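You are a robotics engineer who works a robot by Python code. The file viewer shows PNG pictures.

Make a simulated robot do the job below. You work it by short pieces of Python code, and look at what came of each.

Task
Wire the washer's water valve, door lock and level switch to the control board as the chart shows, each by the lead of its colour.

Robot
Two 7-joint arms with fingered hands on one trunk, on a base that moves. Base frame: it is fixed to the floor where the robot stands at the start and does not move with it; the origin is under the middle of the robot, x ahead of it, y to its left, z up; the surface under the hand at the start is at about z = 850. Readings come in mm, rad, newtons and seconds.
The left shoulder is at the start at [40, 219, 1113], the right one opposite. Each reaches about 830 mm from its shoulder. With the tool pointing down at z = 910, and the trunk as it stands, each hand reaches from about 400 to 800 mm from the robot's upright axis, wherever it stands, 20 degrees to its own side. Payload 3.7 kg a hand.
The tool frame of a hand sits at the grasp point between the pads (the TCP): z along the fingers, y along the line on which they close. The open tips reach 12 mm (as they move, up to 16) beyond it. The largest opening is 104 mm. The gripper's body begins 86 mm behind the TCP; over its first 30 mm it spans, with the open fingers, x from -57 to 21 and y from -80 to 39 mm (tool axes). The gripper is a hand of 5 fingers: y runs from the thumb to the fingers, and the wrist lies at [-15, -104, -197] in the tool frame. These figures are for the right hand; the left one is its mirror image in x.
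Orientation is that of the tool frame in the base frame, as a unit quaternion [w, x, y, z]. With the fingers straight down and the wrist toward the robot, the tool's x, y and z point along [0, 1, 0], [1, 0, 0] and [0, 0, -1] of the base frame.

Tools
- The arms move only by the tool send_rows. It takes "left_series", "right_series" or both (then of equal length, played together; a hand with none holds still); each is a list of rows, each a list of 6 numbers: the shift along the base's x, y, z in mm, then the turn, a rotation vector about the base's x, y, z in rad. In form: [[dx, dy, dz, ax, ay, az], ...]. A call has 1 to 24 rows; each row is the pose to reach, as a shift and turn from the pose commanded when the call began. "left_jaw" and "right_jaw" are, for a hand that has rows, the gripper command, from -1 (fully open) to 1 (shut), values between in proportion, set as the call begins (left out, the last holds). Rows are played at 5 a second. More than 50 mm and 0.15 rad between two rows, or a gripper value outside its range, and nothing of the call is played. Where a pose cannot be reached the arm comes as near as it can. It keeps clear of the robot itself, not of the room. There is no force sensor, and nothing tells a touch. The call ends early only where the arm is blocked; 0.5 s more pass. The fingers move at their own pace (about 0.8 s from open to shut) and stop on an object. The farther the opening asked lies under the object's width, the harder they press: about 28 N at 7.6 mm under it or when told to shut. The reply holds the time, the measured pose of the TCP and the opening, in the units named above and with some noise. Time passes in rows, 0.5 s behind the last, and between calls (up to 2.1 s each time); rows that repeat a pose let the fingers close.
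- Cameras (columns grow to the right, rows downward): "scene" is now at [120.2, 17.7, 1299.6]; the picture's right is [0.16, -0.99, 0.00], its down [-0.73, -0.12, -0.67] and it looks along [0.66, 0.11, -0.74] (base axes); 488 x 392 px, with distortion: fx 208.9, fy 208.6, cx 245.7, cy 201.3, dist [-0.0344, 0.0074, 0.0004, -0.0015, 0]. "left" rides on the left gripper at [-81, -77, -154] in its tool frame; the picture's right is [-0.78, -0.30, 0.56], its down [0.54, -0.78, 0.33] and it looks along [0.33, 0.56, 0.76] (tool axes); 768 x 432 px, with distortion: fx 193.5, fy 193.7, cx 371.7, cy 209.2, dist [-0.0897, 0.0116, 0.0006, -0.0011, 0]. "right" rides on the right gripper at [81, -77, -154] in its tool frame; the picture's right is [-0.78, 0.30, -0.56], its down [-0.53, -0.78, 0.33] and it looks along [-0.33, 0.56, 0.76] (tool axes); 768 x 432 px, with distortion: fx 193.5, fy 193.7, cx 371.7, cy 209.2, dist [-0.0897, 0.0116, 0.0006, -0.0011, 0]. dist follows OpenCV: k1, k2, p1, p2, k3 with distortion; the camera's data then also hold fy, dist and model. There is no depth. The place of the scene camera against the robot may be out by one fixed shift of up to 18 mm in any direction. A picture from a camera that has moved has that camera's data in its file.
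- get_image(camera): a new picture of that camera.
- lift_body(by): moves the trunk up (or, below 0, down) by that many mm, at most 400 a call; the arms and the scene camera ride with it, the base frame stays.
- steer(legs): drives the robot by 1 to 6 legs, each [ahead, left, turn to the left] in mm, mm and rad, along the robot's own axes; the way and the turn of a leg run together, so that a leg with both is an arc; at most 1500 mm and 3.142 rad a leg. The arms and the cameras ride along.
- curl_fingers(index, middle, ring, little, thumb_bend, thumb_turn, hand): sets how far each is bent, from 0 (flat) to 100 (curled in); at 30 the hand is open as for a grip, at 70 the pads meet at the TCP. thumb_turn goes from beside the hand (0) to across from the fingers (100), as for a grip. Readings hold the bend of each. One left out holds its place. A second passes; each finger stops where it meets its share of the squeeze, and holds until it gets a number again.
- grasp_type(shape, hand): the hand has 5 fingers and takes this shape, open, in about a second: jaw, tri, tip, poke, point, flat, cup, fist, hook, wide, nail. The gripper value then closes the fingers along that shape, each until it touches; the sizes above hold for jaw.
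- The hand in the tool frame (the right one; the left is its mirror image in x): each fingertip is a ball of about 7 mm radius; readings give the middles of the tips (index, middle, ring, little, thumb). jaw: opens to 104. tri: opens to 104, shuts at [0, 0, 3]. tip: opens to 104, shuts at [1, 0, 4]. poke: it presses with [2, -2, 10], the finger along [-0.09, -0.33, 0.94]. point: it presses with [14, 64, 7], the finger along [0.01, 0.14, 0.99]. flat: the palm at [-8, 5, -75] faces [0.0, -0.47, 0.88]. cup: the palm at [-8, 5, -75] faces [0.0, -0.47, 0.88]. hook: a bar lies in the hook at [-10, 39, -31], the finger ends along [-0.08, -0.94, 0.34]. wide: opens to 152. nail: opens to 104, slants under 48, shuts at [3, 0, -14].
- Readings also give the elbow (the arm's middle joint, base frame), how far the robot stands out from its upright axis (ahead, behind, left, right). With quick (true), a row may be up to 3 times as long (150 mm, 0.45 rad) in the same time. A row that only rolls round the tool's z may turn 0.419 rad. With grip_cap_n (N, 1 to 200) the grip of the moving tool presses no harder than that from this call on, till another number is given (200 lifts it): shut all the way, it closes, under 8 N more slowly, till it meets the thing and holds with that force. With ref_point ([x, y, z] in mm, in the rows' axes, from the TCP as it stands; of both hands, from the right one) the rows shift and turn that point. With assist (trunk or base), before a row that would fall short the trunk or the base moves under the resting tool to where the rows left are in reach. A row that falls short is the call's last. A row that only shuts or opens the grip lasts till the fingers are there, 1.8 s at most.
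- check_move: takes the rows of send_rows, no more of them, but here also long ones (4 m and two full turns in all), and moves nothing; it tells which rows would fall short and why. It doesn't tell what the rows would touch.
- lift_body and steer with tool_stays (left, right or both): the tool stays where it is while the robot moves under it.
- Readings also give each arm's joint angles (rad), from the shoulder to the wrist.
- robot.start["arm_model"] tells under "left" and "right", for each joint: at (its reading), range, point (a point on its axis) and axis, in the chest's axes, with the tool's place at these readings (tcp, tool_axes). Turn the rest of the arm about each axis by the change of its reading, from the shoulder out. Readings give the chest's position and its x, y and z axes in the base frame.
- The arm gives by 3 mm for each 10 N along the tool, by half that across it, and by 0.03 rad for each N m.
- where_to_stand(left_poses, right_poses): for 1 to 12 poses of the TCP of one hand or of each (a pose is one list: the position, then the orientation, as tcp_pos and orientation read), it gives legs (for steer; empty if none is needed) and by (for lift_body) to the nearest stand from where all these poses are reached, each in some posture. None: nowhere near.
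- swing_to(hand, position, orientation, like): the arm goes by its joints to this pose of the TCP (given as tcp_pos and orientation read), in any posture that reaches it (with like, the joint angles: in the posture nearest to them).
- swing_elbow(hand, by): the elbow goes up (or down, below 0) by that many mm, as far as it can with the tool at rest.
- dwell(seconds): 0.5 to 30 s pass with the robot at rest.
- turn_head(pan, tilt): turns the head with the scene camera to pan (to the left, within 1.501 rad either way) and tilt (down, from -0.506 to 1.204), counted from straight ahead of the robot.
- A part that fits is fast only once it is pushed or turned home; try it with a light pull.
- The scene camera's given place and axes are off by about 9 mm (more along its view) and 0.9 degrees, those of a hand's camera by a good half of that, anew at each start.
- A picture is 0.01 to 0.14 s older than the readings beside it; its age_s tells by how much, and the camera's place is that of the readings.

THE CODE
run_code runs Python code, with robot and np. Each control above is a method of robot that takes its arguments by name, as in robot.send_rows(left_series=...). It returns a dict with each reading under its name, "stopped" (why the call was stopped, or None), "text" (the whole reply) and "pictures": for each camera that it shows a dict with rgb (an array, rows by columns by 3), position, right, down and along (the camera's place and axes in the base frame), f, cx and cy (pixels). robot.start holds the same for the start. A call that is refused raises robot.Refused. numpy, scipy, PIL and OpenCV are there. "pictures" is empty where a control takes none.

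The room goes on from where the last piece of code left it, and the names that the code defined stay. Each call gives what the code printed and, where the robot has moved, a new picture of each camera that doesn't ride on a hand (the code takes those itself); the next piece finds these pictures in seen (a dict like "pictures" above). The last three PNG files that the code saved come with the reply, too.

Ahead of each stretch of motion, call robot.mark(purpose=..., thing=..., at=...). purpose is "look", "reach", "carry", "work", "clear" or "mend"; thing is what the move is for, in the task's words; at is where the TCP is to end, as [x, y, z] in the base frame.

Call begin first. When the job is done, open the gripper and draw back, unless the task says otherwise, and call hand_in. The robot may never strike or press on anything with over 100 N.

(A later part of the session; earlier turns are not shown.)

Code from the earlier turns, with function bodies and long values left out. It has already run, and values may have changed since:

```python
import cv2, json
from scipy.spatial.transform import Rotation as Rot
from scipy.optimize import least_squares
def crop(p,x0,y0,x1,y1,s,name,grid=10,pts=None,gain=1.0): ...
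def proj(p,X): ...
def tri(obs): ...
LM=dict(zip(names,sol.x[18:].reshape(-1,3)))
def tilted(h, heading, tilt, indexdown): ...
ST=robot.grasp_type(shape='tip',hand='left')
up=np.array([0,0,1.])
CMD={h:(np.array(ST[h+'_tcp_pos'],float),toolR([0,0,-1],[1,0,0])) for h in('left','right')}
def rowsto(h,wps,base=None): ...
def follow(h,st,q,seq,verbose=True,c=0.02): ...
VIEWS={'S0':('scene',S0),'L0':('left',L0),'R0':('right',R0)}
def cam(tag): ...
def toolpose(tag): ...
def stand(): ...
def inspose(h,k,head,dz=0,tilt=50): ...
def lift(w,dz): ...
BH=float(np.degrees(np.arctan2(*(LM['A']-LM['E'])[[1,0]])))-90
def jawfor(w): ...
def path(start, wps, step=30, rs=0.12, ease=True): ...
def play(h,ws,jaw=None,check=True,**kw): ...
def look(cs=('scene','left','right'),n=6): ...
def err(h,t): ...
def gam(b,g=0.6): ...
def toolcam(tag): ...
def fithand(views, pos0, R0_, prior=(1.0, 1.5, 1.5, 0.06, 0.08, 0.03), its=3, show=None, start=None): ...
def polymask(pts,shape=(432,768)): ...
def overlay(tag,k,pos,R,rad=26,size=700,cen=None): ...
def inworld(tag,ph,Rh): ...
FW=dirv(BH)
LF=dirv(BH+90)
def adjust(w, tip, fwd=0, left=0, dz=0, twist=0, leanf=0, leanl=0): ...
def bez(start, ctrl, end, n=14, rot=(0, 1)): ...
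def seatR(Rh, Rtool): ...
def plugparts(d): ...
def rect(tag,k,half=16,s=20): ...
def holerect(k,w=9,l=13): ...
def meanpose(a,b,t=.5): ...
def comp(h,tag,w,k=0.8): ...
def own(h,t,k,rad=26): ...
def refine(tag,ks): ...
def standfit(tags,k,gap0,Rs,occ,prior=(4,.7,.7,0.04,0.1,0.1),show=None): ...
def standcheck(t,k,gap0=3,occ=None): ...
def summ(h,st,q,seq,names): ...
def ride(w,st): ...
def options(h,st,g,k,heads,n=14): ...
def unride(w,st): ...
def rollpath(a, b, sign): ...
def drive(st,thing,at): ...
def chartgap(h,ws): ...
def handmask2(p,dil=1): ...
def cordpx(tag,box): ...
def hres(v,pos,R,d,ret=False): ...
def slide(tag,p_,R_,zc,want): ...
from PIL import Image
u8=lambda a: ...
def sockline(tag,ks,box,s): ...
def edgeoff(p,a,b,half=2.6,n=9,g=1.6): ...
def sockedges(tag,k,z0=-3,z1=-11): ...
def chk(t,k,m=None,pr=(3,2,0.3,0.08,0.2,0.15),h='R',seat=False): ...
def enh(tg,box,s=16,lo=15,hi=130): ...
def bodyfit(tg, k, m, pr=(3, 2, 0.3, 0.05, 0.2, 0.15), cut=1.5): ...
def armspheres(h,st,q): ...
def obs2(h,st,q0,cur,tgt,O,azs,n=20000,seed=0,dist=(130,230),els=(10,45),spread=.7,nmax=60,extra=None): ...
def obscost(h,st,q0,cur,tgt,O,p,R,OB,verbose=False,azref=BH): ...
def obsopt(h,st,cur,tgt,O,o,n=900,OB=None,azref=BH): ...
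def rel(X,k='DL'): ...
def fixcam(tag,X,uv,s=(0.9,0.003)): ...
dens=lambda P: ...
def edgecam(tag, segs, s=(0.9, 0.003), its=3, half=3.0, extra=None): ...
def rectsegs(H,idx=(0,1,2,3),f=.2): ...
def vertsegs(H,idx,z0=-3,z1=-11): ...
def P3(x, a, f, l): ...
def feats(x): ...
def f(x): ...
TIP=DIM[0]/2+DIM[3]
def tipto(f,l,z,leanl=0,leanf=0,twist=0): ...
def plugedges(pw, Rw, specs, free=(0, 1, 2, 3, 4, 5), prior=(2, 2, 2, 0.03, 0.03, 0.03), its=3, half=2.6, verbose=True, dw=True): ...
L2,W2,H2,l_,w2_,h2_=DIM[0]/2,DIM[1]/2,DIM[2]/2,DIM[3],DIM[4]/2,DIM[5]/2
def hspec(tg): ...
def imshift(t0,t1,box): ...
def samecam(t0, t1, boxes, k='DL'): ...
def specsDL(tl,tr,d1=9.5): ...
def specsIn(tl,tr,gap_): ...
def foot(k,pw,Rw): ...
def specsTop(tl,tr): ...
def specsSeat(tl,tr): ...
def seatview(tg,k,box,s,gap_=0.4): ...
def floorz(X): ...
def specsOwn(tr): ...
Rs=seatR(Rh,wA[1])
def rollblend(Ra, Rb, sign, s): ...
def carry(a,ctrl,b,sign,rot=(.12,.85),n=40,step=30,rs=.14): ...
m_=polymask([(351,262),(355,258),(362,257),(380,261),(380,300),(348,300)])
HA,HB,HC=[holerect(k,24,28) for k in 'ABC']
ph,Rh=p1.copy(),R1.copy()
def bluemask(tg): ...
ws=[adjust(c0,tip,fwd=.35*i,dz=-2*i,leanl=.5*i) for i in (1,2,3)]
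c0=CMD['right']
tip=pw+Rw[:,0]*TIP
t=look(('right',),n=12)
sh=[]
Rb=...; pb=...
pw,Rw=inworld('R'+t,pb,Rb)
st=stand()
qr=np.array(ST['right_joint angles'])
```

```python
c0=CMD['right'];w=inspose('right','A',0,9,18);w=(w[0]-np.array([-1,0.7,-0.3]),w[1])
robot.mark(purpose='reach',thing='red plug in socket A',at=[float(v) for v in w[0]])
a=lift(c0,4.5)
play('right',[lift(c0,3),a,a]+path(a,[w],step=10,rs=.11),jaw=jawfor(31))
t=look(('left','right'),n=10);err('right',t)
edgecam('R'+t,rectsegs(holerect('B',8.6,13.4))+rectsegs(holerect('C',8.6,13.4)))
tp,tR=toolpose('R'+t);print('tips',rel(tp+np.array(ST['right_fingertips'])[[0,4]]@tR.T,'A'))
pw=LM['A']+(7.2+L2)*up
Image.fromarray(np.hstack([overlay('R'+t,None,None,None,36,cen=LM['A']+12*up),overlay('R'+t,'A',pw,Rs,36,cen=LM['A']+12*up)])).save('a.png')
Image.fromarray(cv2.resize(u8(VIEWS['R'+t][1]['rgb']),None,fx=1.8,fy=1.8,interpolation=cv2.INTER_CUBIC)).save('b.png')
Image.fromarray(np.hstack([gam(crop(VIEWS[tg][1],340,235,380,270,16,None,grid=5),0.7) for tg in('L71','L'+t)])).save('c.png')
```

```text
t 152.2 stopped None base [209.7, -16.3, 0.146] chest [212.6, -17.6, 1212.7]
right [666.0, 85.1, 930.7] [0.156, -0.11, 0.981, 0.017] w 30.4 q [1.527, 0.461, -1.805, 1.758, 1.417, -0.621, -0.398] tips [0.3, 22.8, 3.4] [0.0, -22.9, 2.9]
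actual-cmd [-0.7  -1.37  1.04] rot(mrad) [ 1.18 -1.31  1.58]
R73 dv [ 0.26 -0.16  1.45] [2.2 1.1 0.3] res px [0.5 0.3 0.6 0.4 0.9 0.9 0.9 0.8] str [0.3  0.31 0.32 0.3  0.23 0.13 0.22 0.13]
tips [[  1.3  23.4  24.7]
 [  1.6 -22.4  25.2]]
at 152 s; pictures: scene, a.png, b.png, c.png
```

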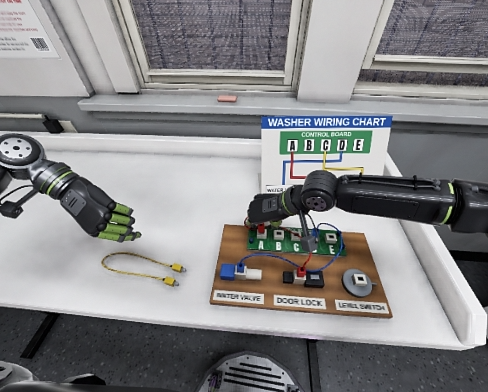

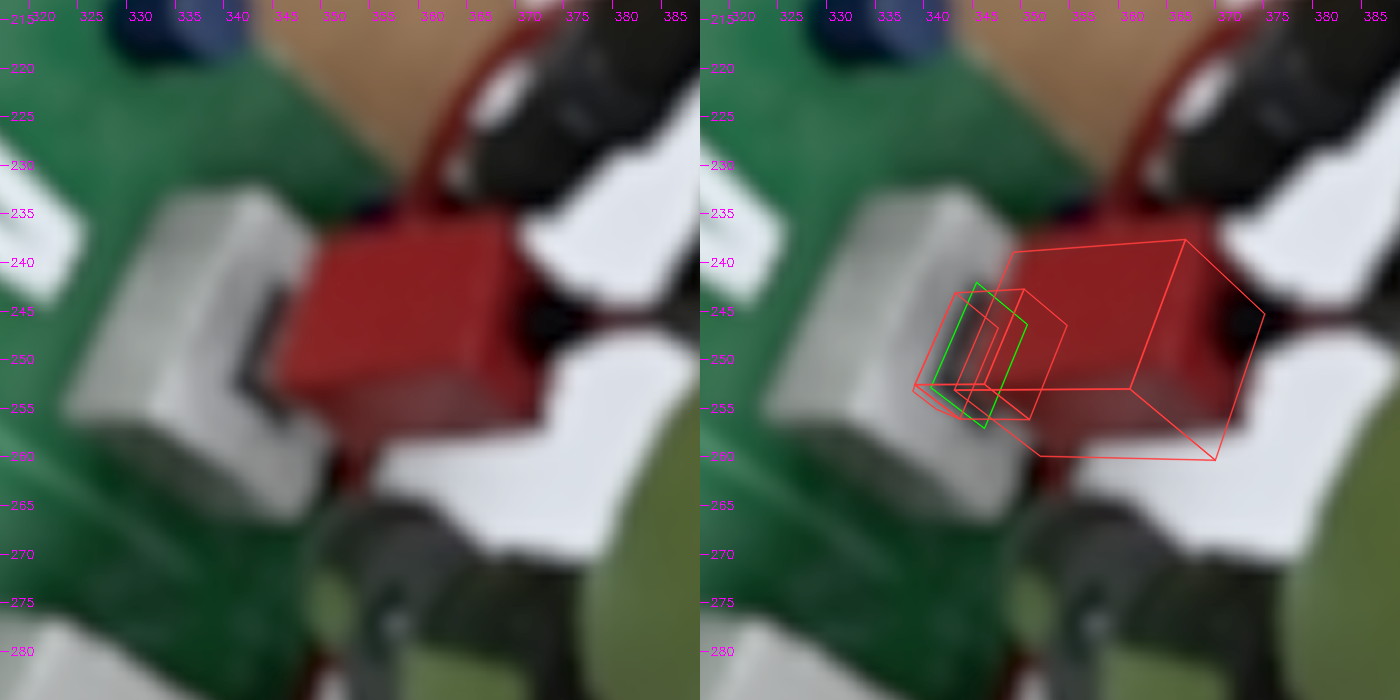

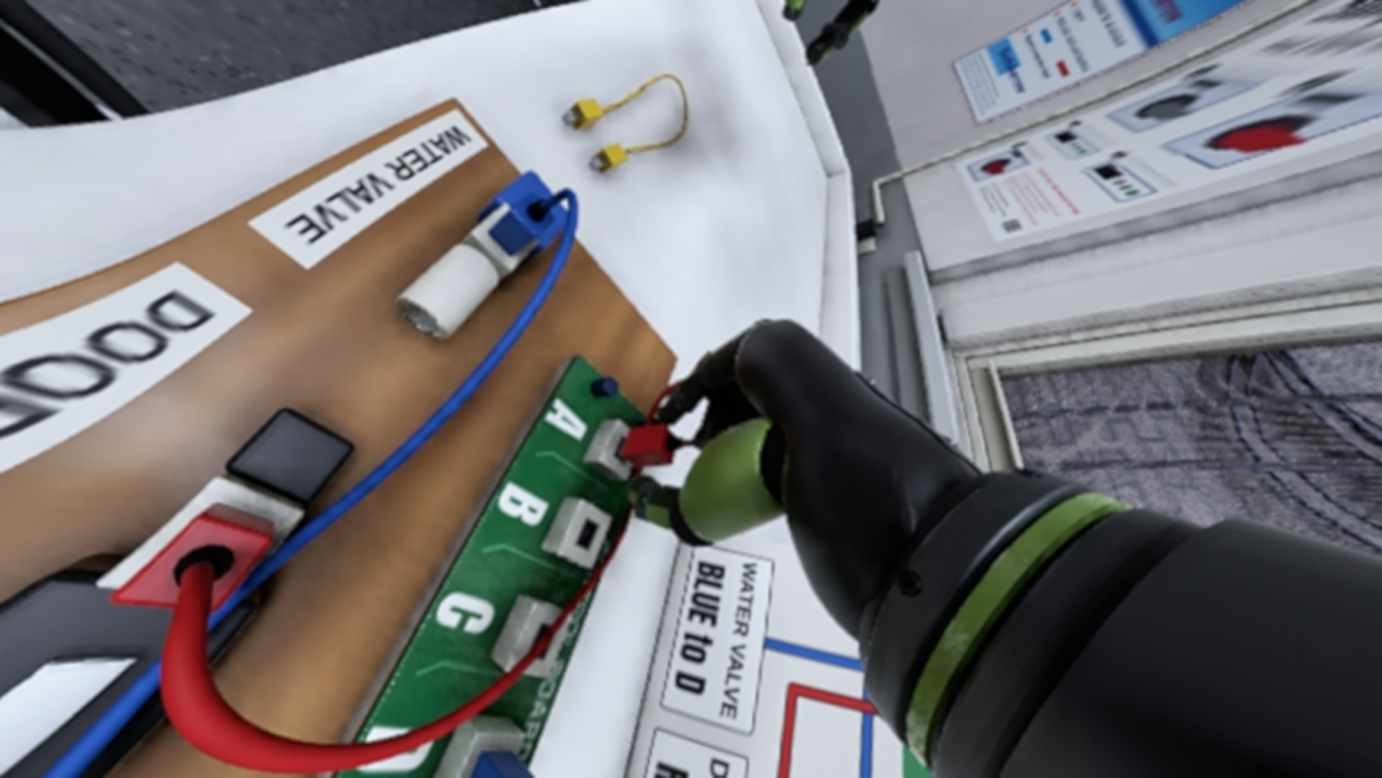

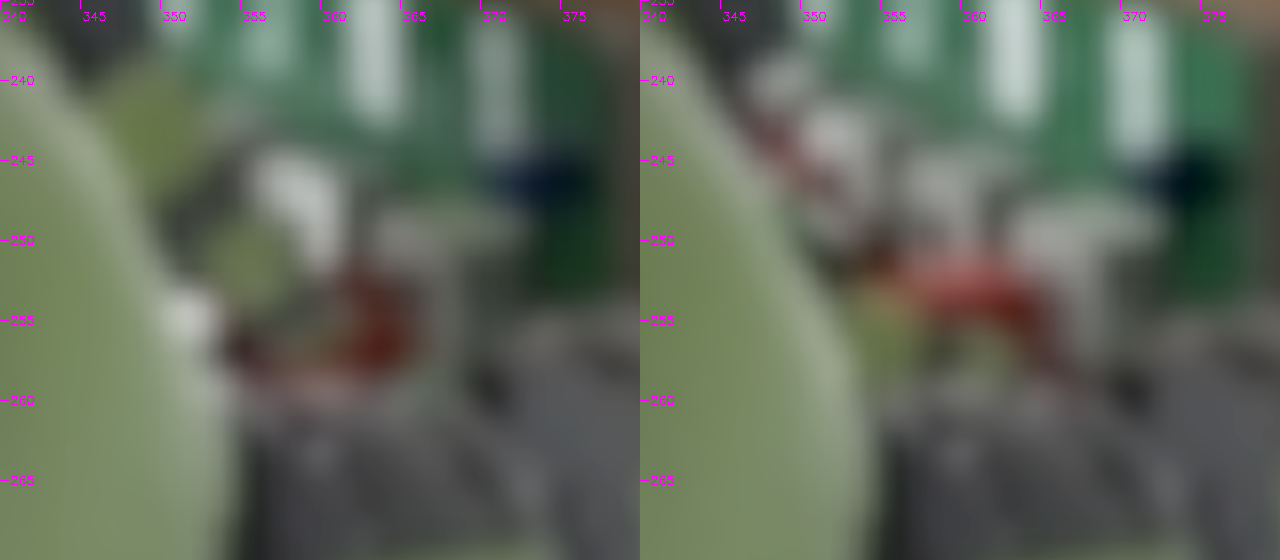

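```python
c73=cam('R73');c72=cam('R72')
D72=dens(np.array([(365,219),(359,227),(354.5,235),(351,245),(348,256),(346,265),(342,276),(338,287)],float))
for u,v in [(365,221),(359.5,232),(353,261),(348.5,283)]:
    best=[]
    for a,b in D72:
        X,e=tri([(c73,u,v),(c72,a,b)]);best.append((np.abs(e).sum(),X))
    e=np.array([b[0] for b in best]);print((u,v),rel(best[e.argmin()][1],'A'),round(e.min(),1))
# head 0 view: near face is the wide one (forward -), sides along the row
def specsOwn0(tr):
    return [(tr,(L2-2,-W2,H2),(0,-W2,H2),.4),(tr,(0,-W2,H2),(-L2+2,-W2,H2),.6),(tr,(L2,-W2,H2-2),(L2,-W2,-H2+2),.4),(tr,(L2,-W2+2,-H2),(L2,W2-5,-H2),.4),(tr,(L2-8,W2,-H2),(-L2+2,W2,-H2),.4),(tr,(-L2,-W2+2,H2),(-L2,W2-4,H2),.6),(tr,(L2-2,-W2,-H2),(-L2+4,-W2,-H2),.6)]
R0_=Rot.from_rotvec(-np.radians(6)*FW).as_matrix()@Rs
p0_=LM['A']+0.5*LF-R0_[:,0]*(7.5+L2)
pw2,Rw2=plugedges(p0_,R0_,specsOwn0('R73'),half=2.6,prior=(.5,.5,2,.08,.06,.03));foot('A',pw2,Rw2)
print('plug axis at finger height',rel(pw2+Rw2[:,0]*(pw2[2]-LM['A'][2]-24.5)/-Rw2[2,0],'A'))
Image.fromarray(np.hstack([overlay('R73',None,None,None,30,cen=LM['A']+14*up),overlay('R73','A',pw2,Rw2,30,cen=LM['A']+14*up)])).save('a.png')
```

```text
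(365, 221) [[-2.7 33.5 14.9]] 0.3
(359.5, 232) [[ 1.6 22.7  8.2]] 0.2
(353, 261) [[15.9 -5.4 -0.3]] 0.2
(348.5, 283) [[ 26.3 -26.3  -5.8]] 0.2
res px [ 0.2  0.  -0.6 -1.  -0.5  2.4 -0.3] 
str [0.08 0.07 0.14 0.13 0.39 0.29 0.05] 
sd [0.47 0.45 1.14] [1.7 2.5 1.5] blade + [0. 0.]
tip: fwd -0.33 left -0.76 up -8.18 | axis lean fwd 1.2 left -4.3 deg | twist 0.3
foot fwd -0.6 left 0.2 gap 4.9
plug axis at finger height [[-1.   1.7 24.5]]
at 152 s; pictures: a.png
```

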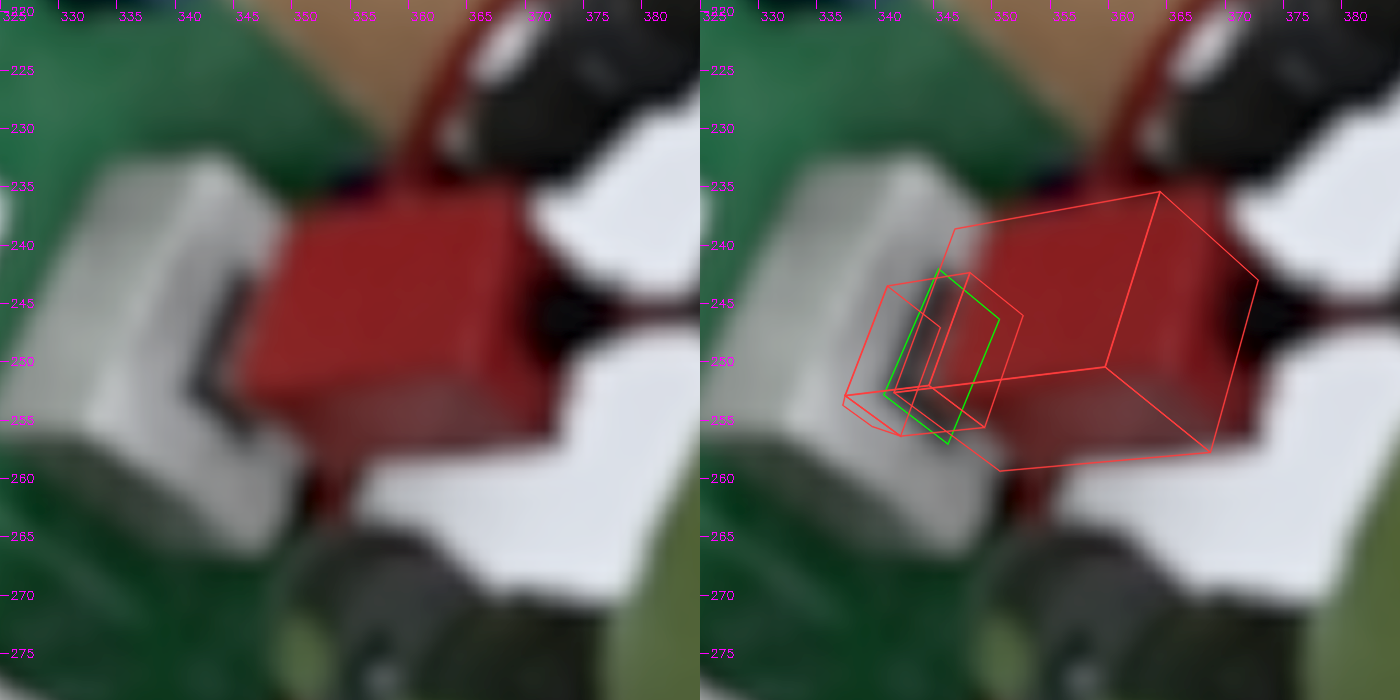

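```python
def ptfit(tag,k,pts,gap0,Rs,prior=(.5,.5,3,.12,.12,.04)):
    c=cam(tag);sy=np.sign(Rs[:,1]@FW);sz=np.sign(Rs[:,2]@LF)
    def pose(x):
        R=Rot.from_rotvec(x[3]*FW+x[4]*LF+x[5]*up).as_matrix()@Rs;return LM[k]+x[0]*FW+x[1]*LF-R[:,0]*(gap0+x[2]+L2),R
    def f(x):
        p,R=pose(x);return np.r_[np.concatenate([proj(c,p+R@(np.array(v)*[1,sy,sz]))[0]-uv for v,uv in pts])/.6,x/prior]
    s=least_squares(f,np.zeros(6),x_scale=[1,1,1,.05,.05,.05]);print('res',np.round(s.fun[:-6]*.6,1));return pose(s.x)
e_=.4
pw2,Rw2=ptfit('R73','A',[((L2-e_,-W2+e_,-H2+e_),(344.3,251.7)),((-L2+e_,-W2+e_,-H2+e_),(364.3,250)),((-L2+e_,W2-e_,-H2+e_),(373,257)),((-L2+e_,-W2+e_,H2-e_),(368.5,234.5)),((L2-e_,-W2+e_,H2-e_),(350,236.7))],7.2,Rs);foot('A',pw2,Rw2)
ax=rel(pw2+Rw2[:,0]*(pw2[2]-LM['A'][2]-25)/-Rw2[2,0],'A')[0];print('axis at finger height',ax)
```

```text
res [ 1.3 -0.1 -0.1 -0.4 -0.8 -0.5 -0.2  0.7  0.2  1.4]
tip: fwd -0.70 left 0.06 up -4.47 | axis lean fwd -1.1 left -5.1 deg | twist 0.5
foot fwd -0.4 left 1.2 gap 8.6
axis at finger height [-0.1  2.7 25. ]
at 152 s; pictures: none, as the robot has not moved
```

```python
c0=CMD['right'];w=(c0[0]-1.2*FW+0.2*LF+0.3*up,c0[1])
ws=[w]*5+[(w[0]-2.5*i*up-0.12*i*FW-0.2*i*LF,w[1]) for i in range(1,7)]
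robot.mark(purpose='work',thing='red plug in socket A',at=[float(v) for v in ws[-1][0]])
play('right',ws,jaw=1,grip_cap_n=25)
t=look(('right',),n=10);err('right',t)
edgecam('R'+t,rectsegs(holerect('B',8.6,13.4))+rectsegs(holerect('C',8.6,13.4)))
tp,tR=toolpose('R'+t);print('tips',rel(tp+np.array(ST['right_fingertips'])[[0,4]]@tR.T,'A'))
def sv(tg,k,g_=1.2,r=23,s=14):
    u,v=proj(cam(tg),LM[k]+10*up)[0];return seatview(tg,k,(u-r,v-r,u+r,v+r),s,g_)[:2*r*s-1,:2*r*s-1]
Image.fromarray(np.hstack([sv('R73','A',8),sv('R'+t,'A')])).save('a.png')
```

```text
t 155.0 stopped None base [209.7, -16.3, 0.146] chest [209.9, -17.8, 1213.2]
right [664.9, 83.6, 924.7] [0.16, -0.107, 0.981, 0.022] w 17.1 q [1.51, 0.466, -1.805, 1.759, 1.389, -0.607, -0.389] tips [0.8, 16.0, 3.0] [0.1, -10.2, 1.8]
actual-cmd [-0.17  1.66 10.11] rot(mrad) [ 9.42 -8.15  0.09]
R74 dv [ 0.2   1.24 -0.2 ] [-2.2  0.1 -0.2] res px [0.5 0.4 0.6 0.2 0.9 0.7 0.8 1. ] str [0.27 0.27 0.29 0.26 0.23 0.1  0.23 0.12]
tips [[  0.3  15.6  20. ]
 [  0.6 -10.6  21.2]]
at 155 s; pictures: scene, a.png
```

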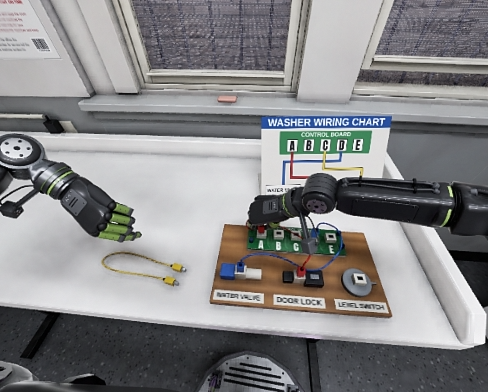

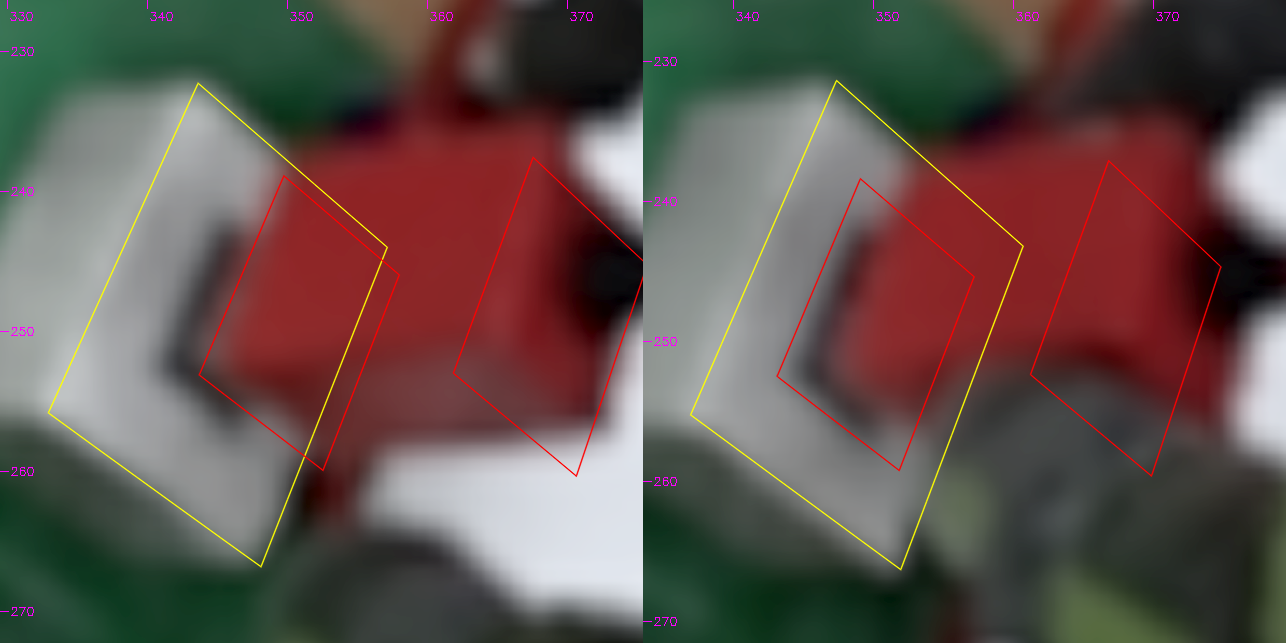

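```python
pw2,Rw2=ptfit('R74','A',[((L2-e_,-W2+e_,-H2+e_),(347.3,251.5)),((-L2+e_,-W2+e_,-H2+e_),(367.5,249.5)),((-L2+e_,W2-e_,-H2+e_),(375.8,256)),((-L2+e_,-W2+e_,H2-e_),(372,234)),((L2-e_,-W2+e_,H2-e_),(353,236.5))],7.2,Rs);foot('A',pw2,Rw2)
c0=CMD['right'];tip=pw2+Rw2[:,0]*TIP-(toolpose('R74')[0]-c0[0])
lf=np.degrees(Rw2[:,0]@FW);ll=np.degrees(Rw2[:,0]@LF)
ws=[lift(c0,5),adjust(c0,tip,dz=6,leanl=-ll*.6,leanf=-lf*.4,left=-.3),adjust(c0,tip,dz=5,leanl=-ll,leanf=-lf*.7,left=-.6),adjust(c0,tip,dz=2.5,leanl=-ll,leanf=-lf*.7,left=-.8),adjust(c0,tip,dz=0,leanl=-ll,leanf=-lf*.7,left=-1),adjust(c0,tip,dz=-1.5,leanl=-ll,leanf=-lf*.7,left=-1)]
print(rel(ws[-1][0],'A')-rel(c0[0],'A'))
robot.mark(purpose='work',thing='red plug in socket A',at=[float(v) for v in ws[-1][0]])
play('right',ws)
t=look(('right',),n=10);err('right',t)
edgecam('R'+t,rectsegs(holerect('B',8.6,13.4))+rectsegs(holerect('C',8.6,13.4)))
tp,tR=toolpose('R'+t);print('tips',rel(tp+np.array(ST['right_fingertips'])[[0,4]]@tR.T,'A'))
Image.fromarray(np.hstack([sv('R74','A'),sv('R'+t,'A')])).save('a.png')
```

```text
res [ 1.2 -0.3 -0.  -0.4 -0.4  0.  -0.6  0.6  0.   1.1]
tip: fwd -0.56 left -0.13 up -5.92 | axis lean fwd -0.4 left -4.8 deg | twist 0.3
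foot fwd -0.5 left 1.0 gap 7.1
[[-0.1 -3.4 -1.7]]
t 156.4 stopped None base [209.7, -16.3, 0.146] chest [210.2, -17.7, 1213.2]
right [665.0, 82.0, 920.9] [0.156, -0.1, 0.981, 0.064] w 17.0 q [1.459, 0.52, -1.787, 1.772, 1.408, -0.524, -0.449] tips [2.2, 15.3, 3.1] [-1.4, -10.2, 2.3]
actual-cmd [-0.58  0.3   8.09] rot(mrad) [ 9.87 -6.02 -4.37]
R75 dv [-0.49  0.37  1.96] [ 1.7 -0.1  1.4] res px [0.4 0.1 0.7 0.5 1.2 1.4 1.1 1.1] str [0.29 0.28 0.28 0.3  0.21 0.04 0.2  0.12]
tips [[ -1.9  12.9  15.5]
 [  1.2 -12.7  14.9]]
at 156 s; pictures: scene, a.png
```

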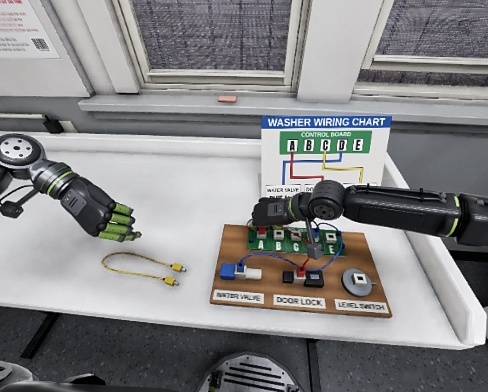

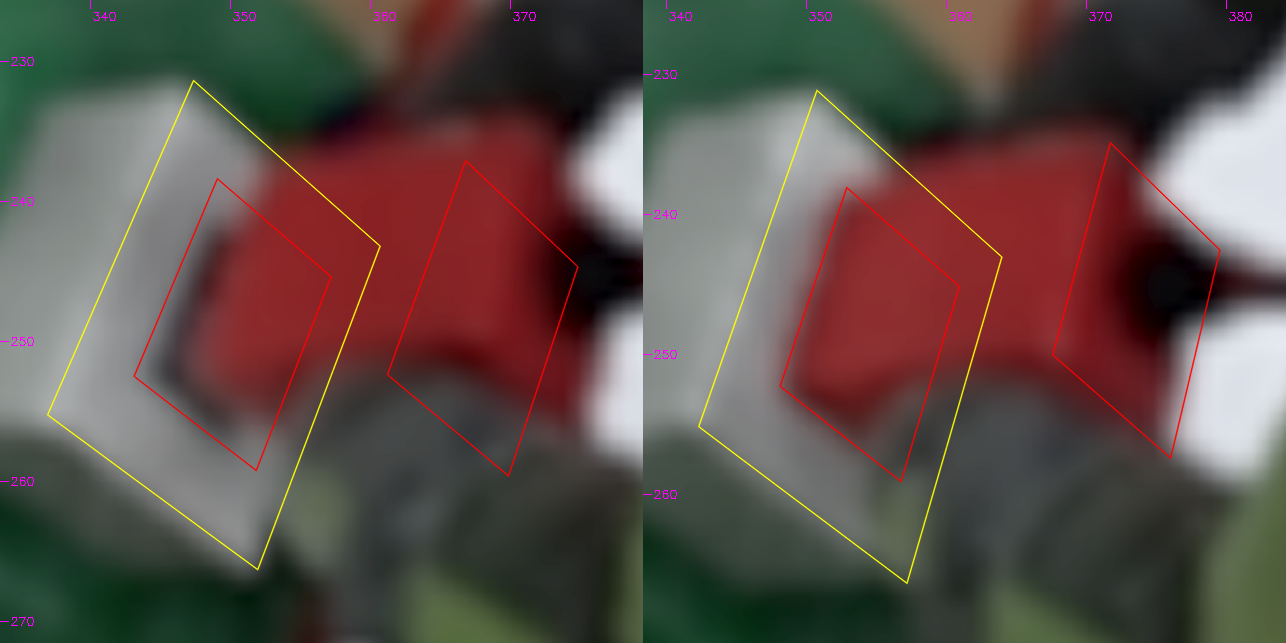

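```python
c0=CMD['right'];ws=[(c0[0]-2*i*up-.3*i*LF-.2*i*FW,c0[1]) for i in (1,2)]
play('right',ws)
t=look(('right',),n=10);err('right',t)
edgecam('R'+t,rectsegs(holerect('B',8.6,13.4))+vertsegs(HA,(2,3),-2,-10)+rectsegs(HA,(2,1)))
edgecam('R75',rectsegs(holerect('B',8.6,13.4))+vertsegs(HA,(2,3),-2,-10)+rectsegs(HA,(2,1)))
Image.fromarray(np.hstack([sv('R75','A'),sv('R'+t,'A')])).save('a.png')
```

```text
t 157.1 stopped None base [209.7, -16.4, 0.146] chest [209.6, -17.9, 1213.2]
right [662.4, 80.7, 918.8] [0.158, -0.099, 0.98, 0.065] w 17.0 q [1.454, 0.524, -1.787, 1.773, 1.398, -0.518, -0.447] tips [0.9, 16.1, 4.3] [-1.4, -10.2, 2.3]
actual-cmd [-2.29  0.24 10.88] rot(mrad) [14.22 -8.82 -4.53]
R76 dv [0.6  0.28 0.48] [ 0.1  0.4 -2.1] res px [ 0.4  0.5  0.8  0.2 -0.5  0.  -0.7  0.1] str [0.32 0.3  0.33 0.31 0.16 0.25 0.12 0.12]
R75 dv [-0.11 -0.39  0.15] [ 1.1 -0.2  0.5] res px [ 0.6  0.3  0.5  0.4 -0.2  0.2  0.1  0.3] str [0.29 0.28 0.28 0.3  0.13 0.19 0.09 0.09]
at 157 s; pictures: scene, a.png
```

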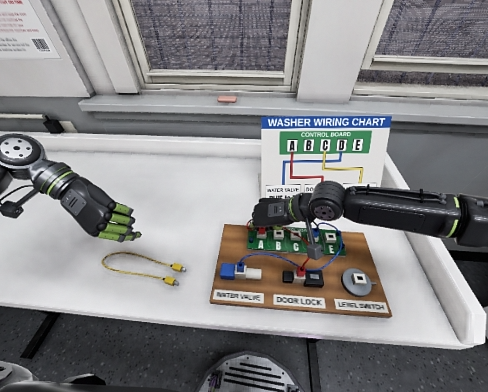

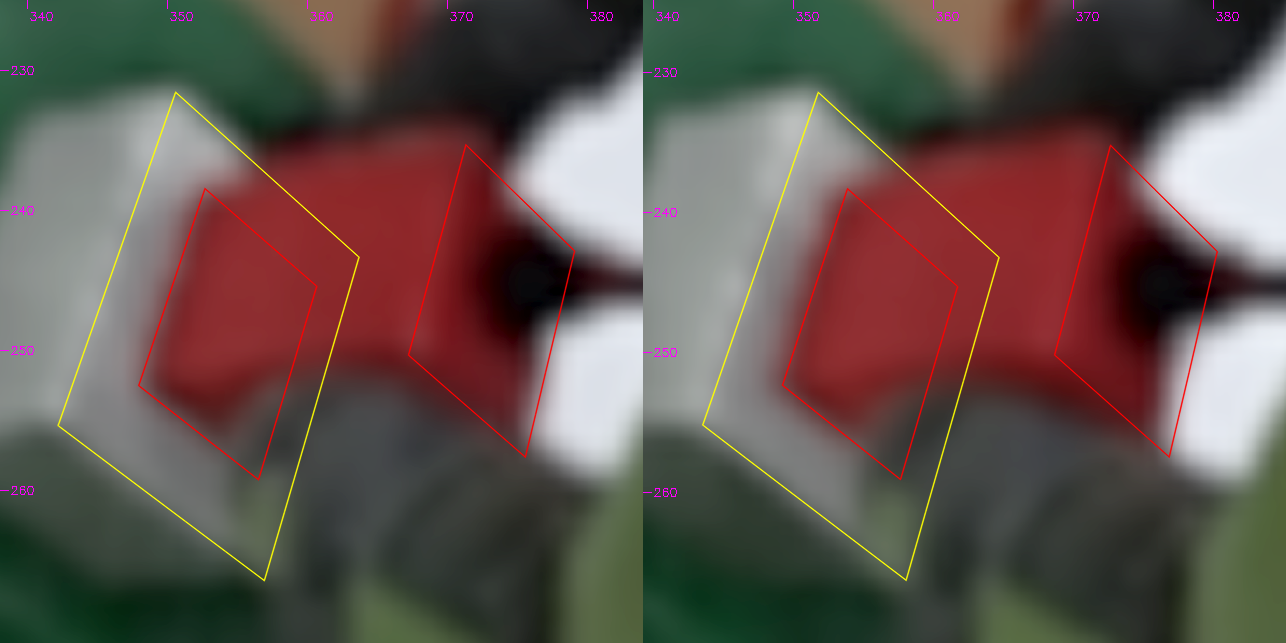

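```python
c0=CMD['right'];ws=[(c0[0]+z*up+min(z,10)*0.12*FW+min(z,10)*0.12*LF,c0[1]) for z in (5,10,12,14)]
robot.mark(purpose='work',thing='red plug in socket A (light pull)',at=[float(v) for v in ws[-1][0]])
play('right',ws)
t=look(n=10);err('right',t)
edgecam('R'+t,rectsegs(holerect('B',8.6,13.4))+vertsegs(HA,(2,3),-2,-10)+rectsegs(HA,(2,1)))
Image.fromarray(np.hstack([sv('R76','A'),sv('R'+t,'A')])).save('a.png')
Image.fromarray(cv2.resize(u8(VIEWS['R'+t][1]['rgb']),None,fx=1.8,fy=1.8,interpolation=cv2.INTER_CUBIC)).save('b.png')
Image.fromarray(gam(crop(VIEWS['S'+t][1],200,190,400,320,6,None,grid=20),0.8)).save('c.png')
```

```text
t 158.1 stopped None base [209.7, -16.3, 0.147] chest [213.2, -16.3, 1211.5]
right [664.3, 80.8, 921.1] [0.152, -0.1, 0.981, 0.06] w 16.9 q [1.461, 0.522, -1.782, 1.773, 1.419, -0.538, -0.454] tips [1.9, 15.8, 3.2] [-0.4, -12.1, 2.4]
actual-cmd [-1.07  0.63 -0.96] rot(mrad) [ 1.36  0.71 -1.95]
R77 dv [-1.    0.39 -0.32] [-0.6 -2.5  0.1] res px [ 0.5  0.3  0.6  0.4 -0.2  0.2 -0.2  0.1] str [0.29 0.29 0.3  0.31 0.15 0.2  0.11 0.08]
at 158 s; pictures: scene, a.png, b.png, c.png
```

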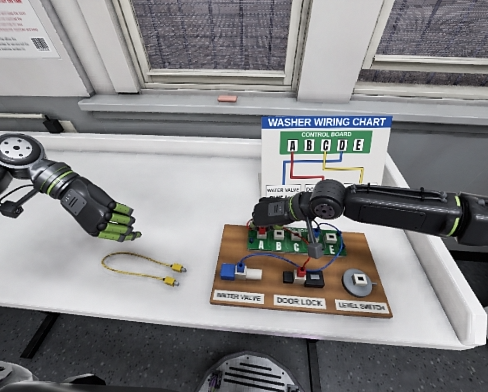

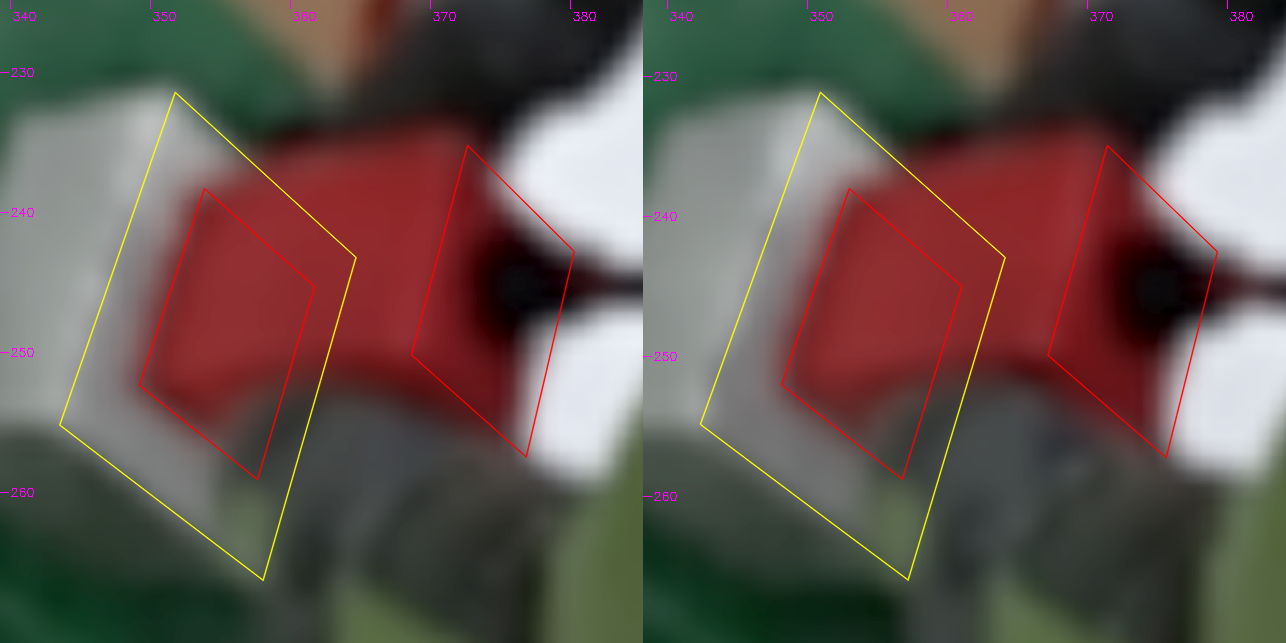

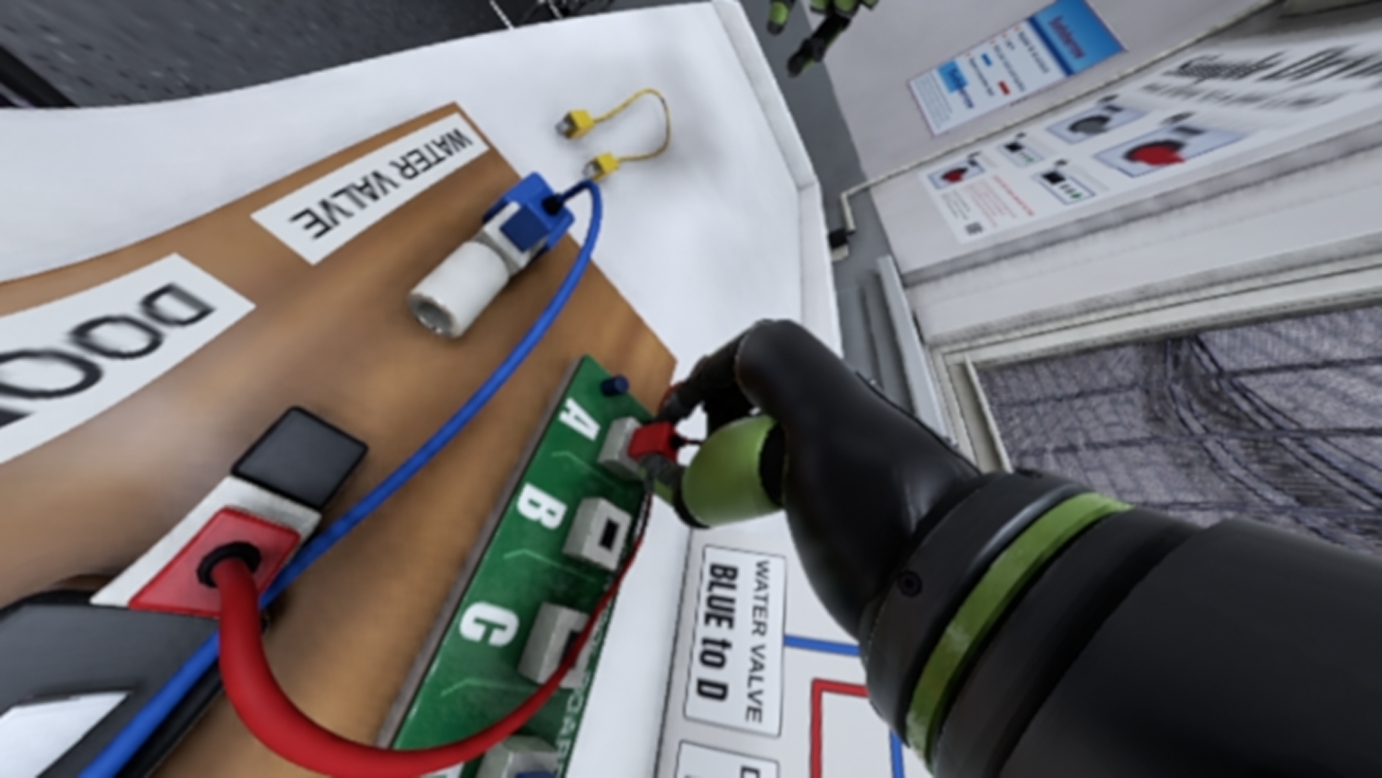

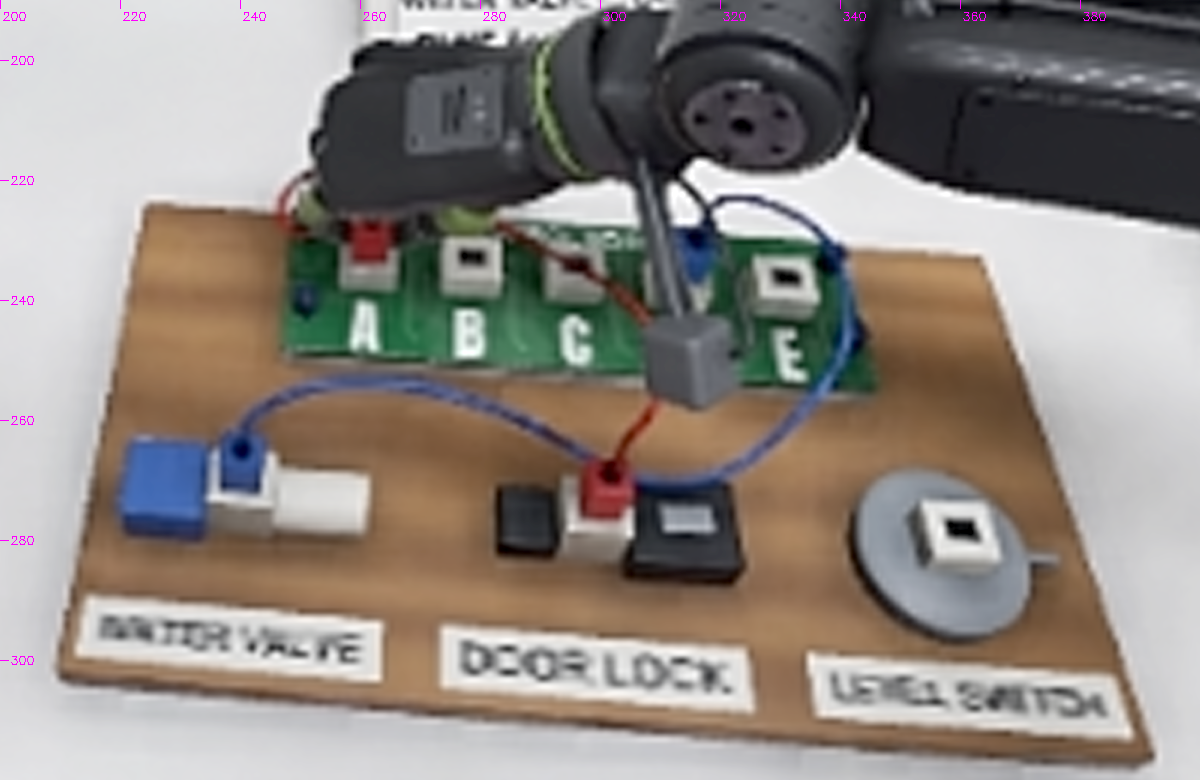

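```python
cr=lift(CMD['right'],-2);Rw_=tilted('right',BH,28,True)
wup=(LM['B']-35*FW-5*LF+125*up,Rw_)
ws=[cr]*3+path(cr,bez(cr,[cr[0]-cr[1][:,2]*60-8*FW,cr[0]-cr[1][:,2]*85-15*FW],wup,n=10,rot=(.2,1)),step=22)
print(follow('right',stand(),np.array(ST['right_joint angles']),[cr,wup],False)[-1])
robot.mark(purpose='clear',thing='red plug in socket A',at=[float(v) for v in wup[0]])
play('right',ws,jaw=jawfor(30),grip_cap_n=200)
t=look(n=10);err('right',t)
Image.fromarray(cv2.resize(u8(VIEWS['R'+t][1]['rgb']),None,fx=1.8,fy=1.8,interpolation=cv2.INTER_CUBIC)).save('b.png')
Image.fromarray(gam(crop(VIEWS['S'+t][1],200,190,400,320,6,None,grid=20),0.8)).save('c.png')
```

```text
(np.float64(0.3987109318330586), np.float64(5.448066771102963e-13), array([ 1.46,  0.73, -1.46,  2.11,  1.25, -0.9 , -0.35]))
t 160.6 stopped None base [209.7, -16.3, 0.146] chest [212.3, -17.0, 1210.6]
right [644.0, 23.7, 1025.7] [0.241, -0.107, 0.964, 0.027] w 28.9 q [1.712, 0.728, -1.747, 2.124, 1.288, -0.705, -0.257] tips [0.7, 21.8, 3.9] [-0.4, -22.7, 3.1]
actual-cmd [-0.36 -0.28  0.19] rot(mrad) [-1.15 -2.3   1.86]
at 161 s; pictures: scene, b.png, c.png
```

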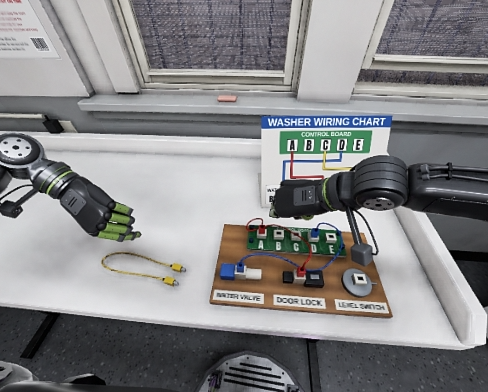

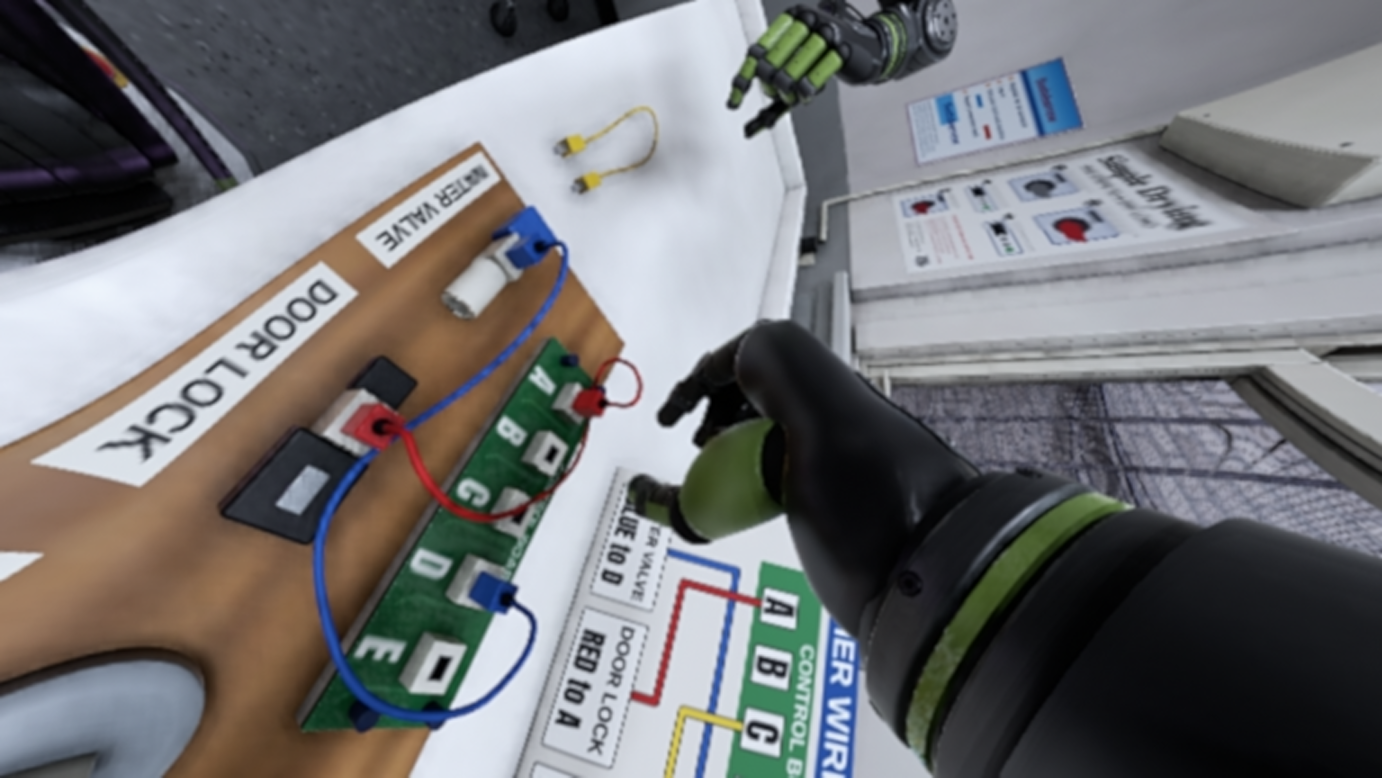

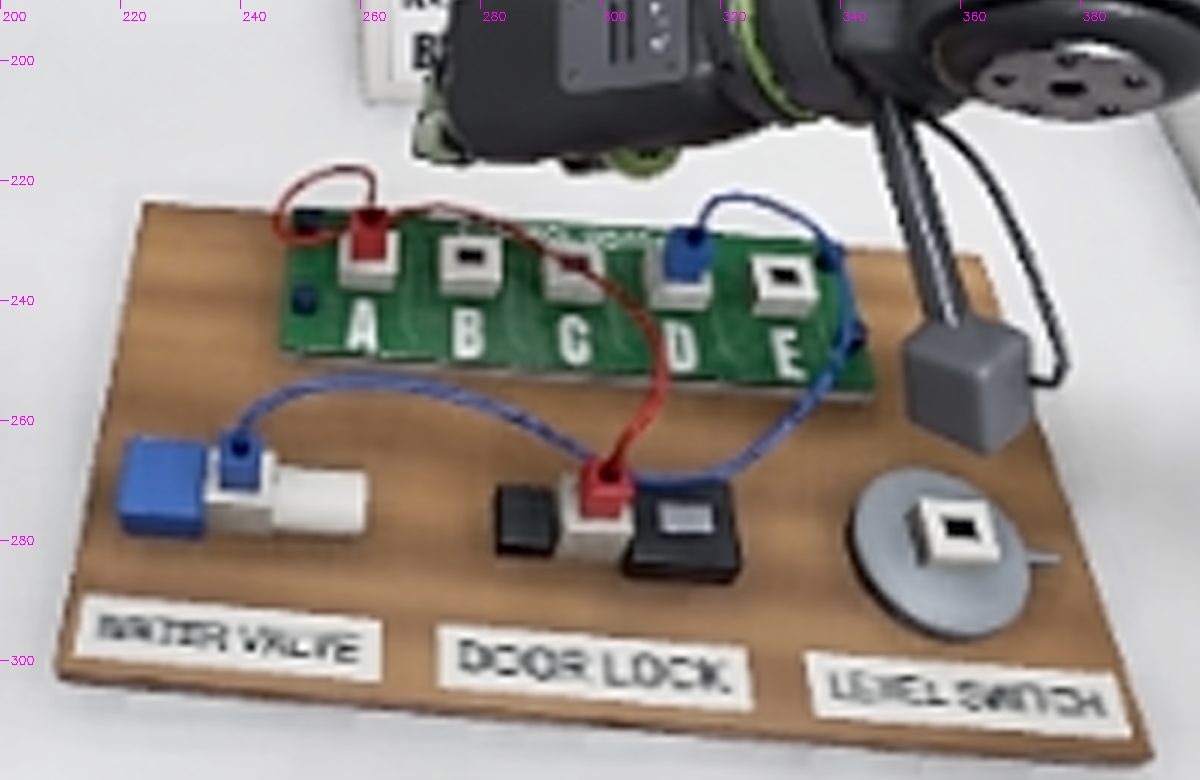

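```python
refine('R78',['B','E']);refine('S78',['B','E','LS'])
cS=cam('S78');cR=cam('R78')
Sp=np.array([(375,212),(440,207),(480,217),(520,235),(570,262),(610,285),(645,320),(662,360),(655,400),(630,437),(612,462)],float)/6+[200,190]
Rp=np.array([(586,420),(583,445),(572,468),(550,490),(520,508),(490,519),(462,512),(438,494),(420,465),(408,438),(392,427)],float)/1.8-0.22
def curvetri(c1,P1,c2,P2,k):
    D2=dens(P2);out=[]
    for u,v in P1:
        b=[tri([(c1,u,v),(c2,a,b_)]) for a,b_ in D2];e=np.array([np.abs(x[1]).sum() for x in b]);i=e.argmin();out.append(b[i][0]);print(rel(b[i][0],k)[0],round(e[i],1))
    return np.array(out)
REDC=curvetri(cR,Rp,cS,Sp,'C')
print()
R77p=np.array([(648,500),(640,540),(620,582),(590,628),(565,668),(535,705),(490,738),(440,758),(380,765),(300,745),(250,690),(235,620)],float)/1.8-.22
REDC2=curvetri(cam('R77'),R77p,cR,Rp,'C')
```

```text
R78 B shift 1.25 [0.31 0.71]
R78 E shift 2.8 [0.03 2.41]
dv [-0.63 -0.39  1.09] [2.39 0.16 2.02] res px [-0.12  0.34  0.01 -0.36]
S78 B shift 0.79 [-0.12  0.19]
S78 E shift 0.69 [0.02 0.2 ]
S78 LS shift 0.91 [0.07 0.35]
dv [ 0.05 -0.1   0.12] [ 0.77  0.   -0.32] res px [ 0.11  0.02 -0.02  0.03 -0.06 -0.08]
[-101.4   21.   136.1] 0.0
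[-56.4  33.4  91.2] 0.0
[13.1 47.  14.6] 0.3
[ 103.1   51.3 -101.2] 0.0
[ 419.    80.4 -537.9] 0.0
[-46.6 -14.2  37.3] 0.1
[-74.  -18.2  52.7] 0.1
[-92.8 -16.4  58.5] 0.0
[-108.7  -10.    61. ] 0.3
[-118.8   -3.    59. ] 0.1
[-120.4    0.4   39.2] 0.4

[ 45.5  88.3 -23.2] 0.5
[ 45.7  61.5 -20.8] 0.0
[22.6 32.5 -5.4] 0.8
[-9.6  9.8 17.5] 0.9
[-30.4  -2.7  32.9] 0.7
[-46.4 -10.6  43.8] 0.3
[-61.3 -16.1  50.2] 0.8
[-74.  -18.1  54.8] 0.2
[-87.1 -17.4  59.4] 0.0
[-101.1  -13.9   62.6] 0.7
[-110.6   -8.9   61.3] 0.1
[-116.7   -3.    55.5] 0.2
at 161 s; pictures: none, as the robot has not moved
```

```python
X=np.array(REDC2);ims=[]
for tg,box,s in (('R72',(290,230,400,432),4),('R69',(270,230,380,432),4),('R78',(220,215,330,417),4)):
    ims.append(gam(crop(VIEWS[tg][1],*box,s,None,grid=10,pts=proj(cam(tg),X)),.7))
Image.fromarray(np.hstack(ims)).save('a.png')
def trace(tg,rows,x0,x1):
    rgb=VIEWS[tg][1]['rgb'].astype(float);r=np.clip(rgb[...,0]-(rgb[...,1]+rgb[...,2])/2-12,0,None);out=[]
    for y in rows:
        w_=r[y,x0:x1]
        if w_.max()>5:w_=np.where(w_>.4*w_.max(),w_,0);out.append(((w_*np.arange(x0,x1)).sum()/w_.sum(),y))
    return np.array(out)
T72=trace('R72',range(320,432,8),305,365);print(np.round(T72).tolist())
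REDC3=curvetri(cam('R72'),T72,cR,Rp,'C')
```

```text
[[326.0, 336.0], [327.0, 344.0], [330.0, 352.0], [333.0, 360.0], [336.0, 368.0], [339.0, 376.0], [341.0, 384.0], [344.0, 392.0], [346.0, 400.0], [349.0, 408.0], [352.0, 416.0], [355.0, 424.0]]
[14.8 21.3 -4.6] 1.5
[ 6.1 15.3  0.7] 1.0
[-0.6 11.5  6.6] 1.5
[-7.9  7.4 12.4] 0.5
[-14.    3.5  16.8] 0.4
[-19.9   0.2  20.9] 0.8
[-25.9  -2.7  25. ] 1.3
[-30.4  -4.9  28.8] 0.9
[-35.1  -7.4  31.6] 0.6
[-39.9  -9.7  34.7] 0.5
[-43.3 -11.4  37.4] 1.5
[-47.3 -13.4  39.8] 0.5
at 161 s; pictures: a.png
```

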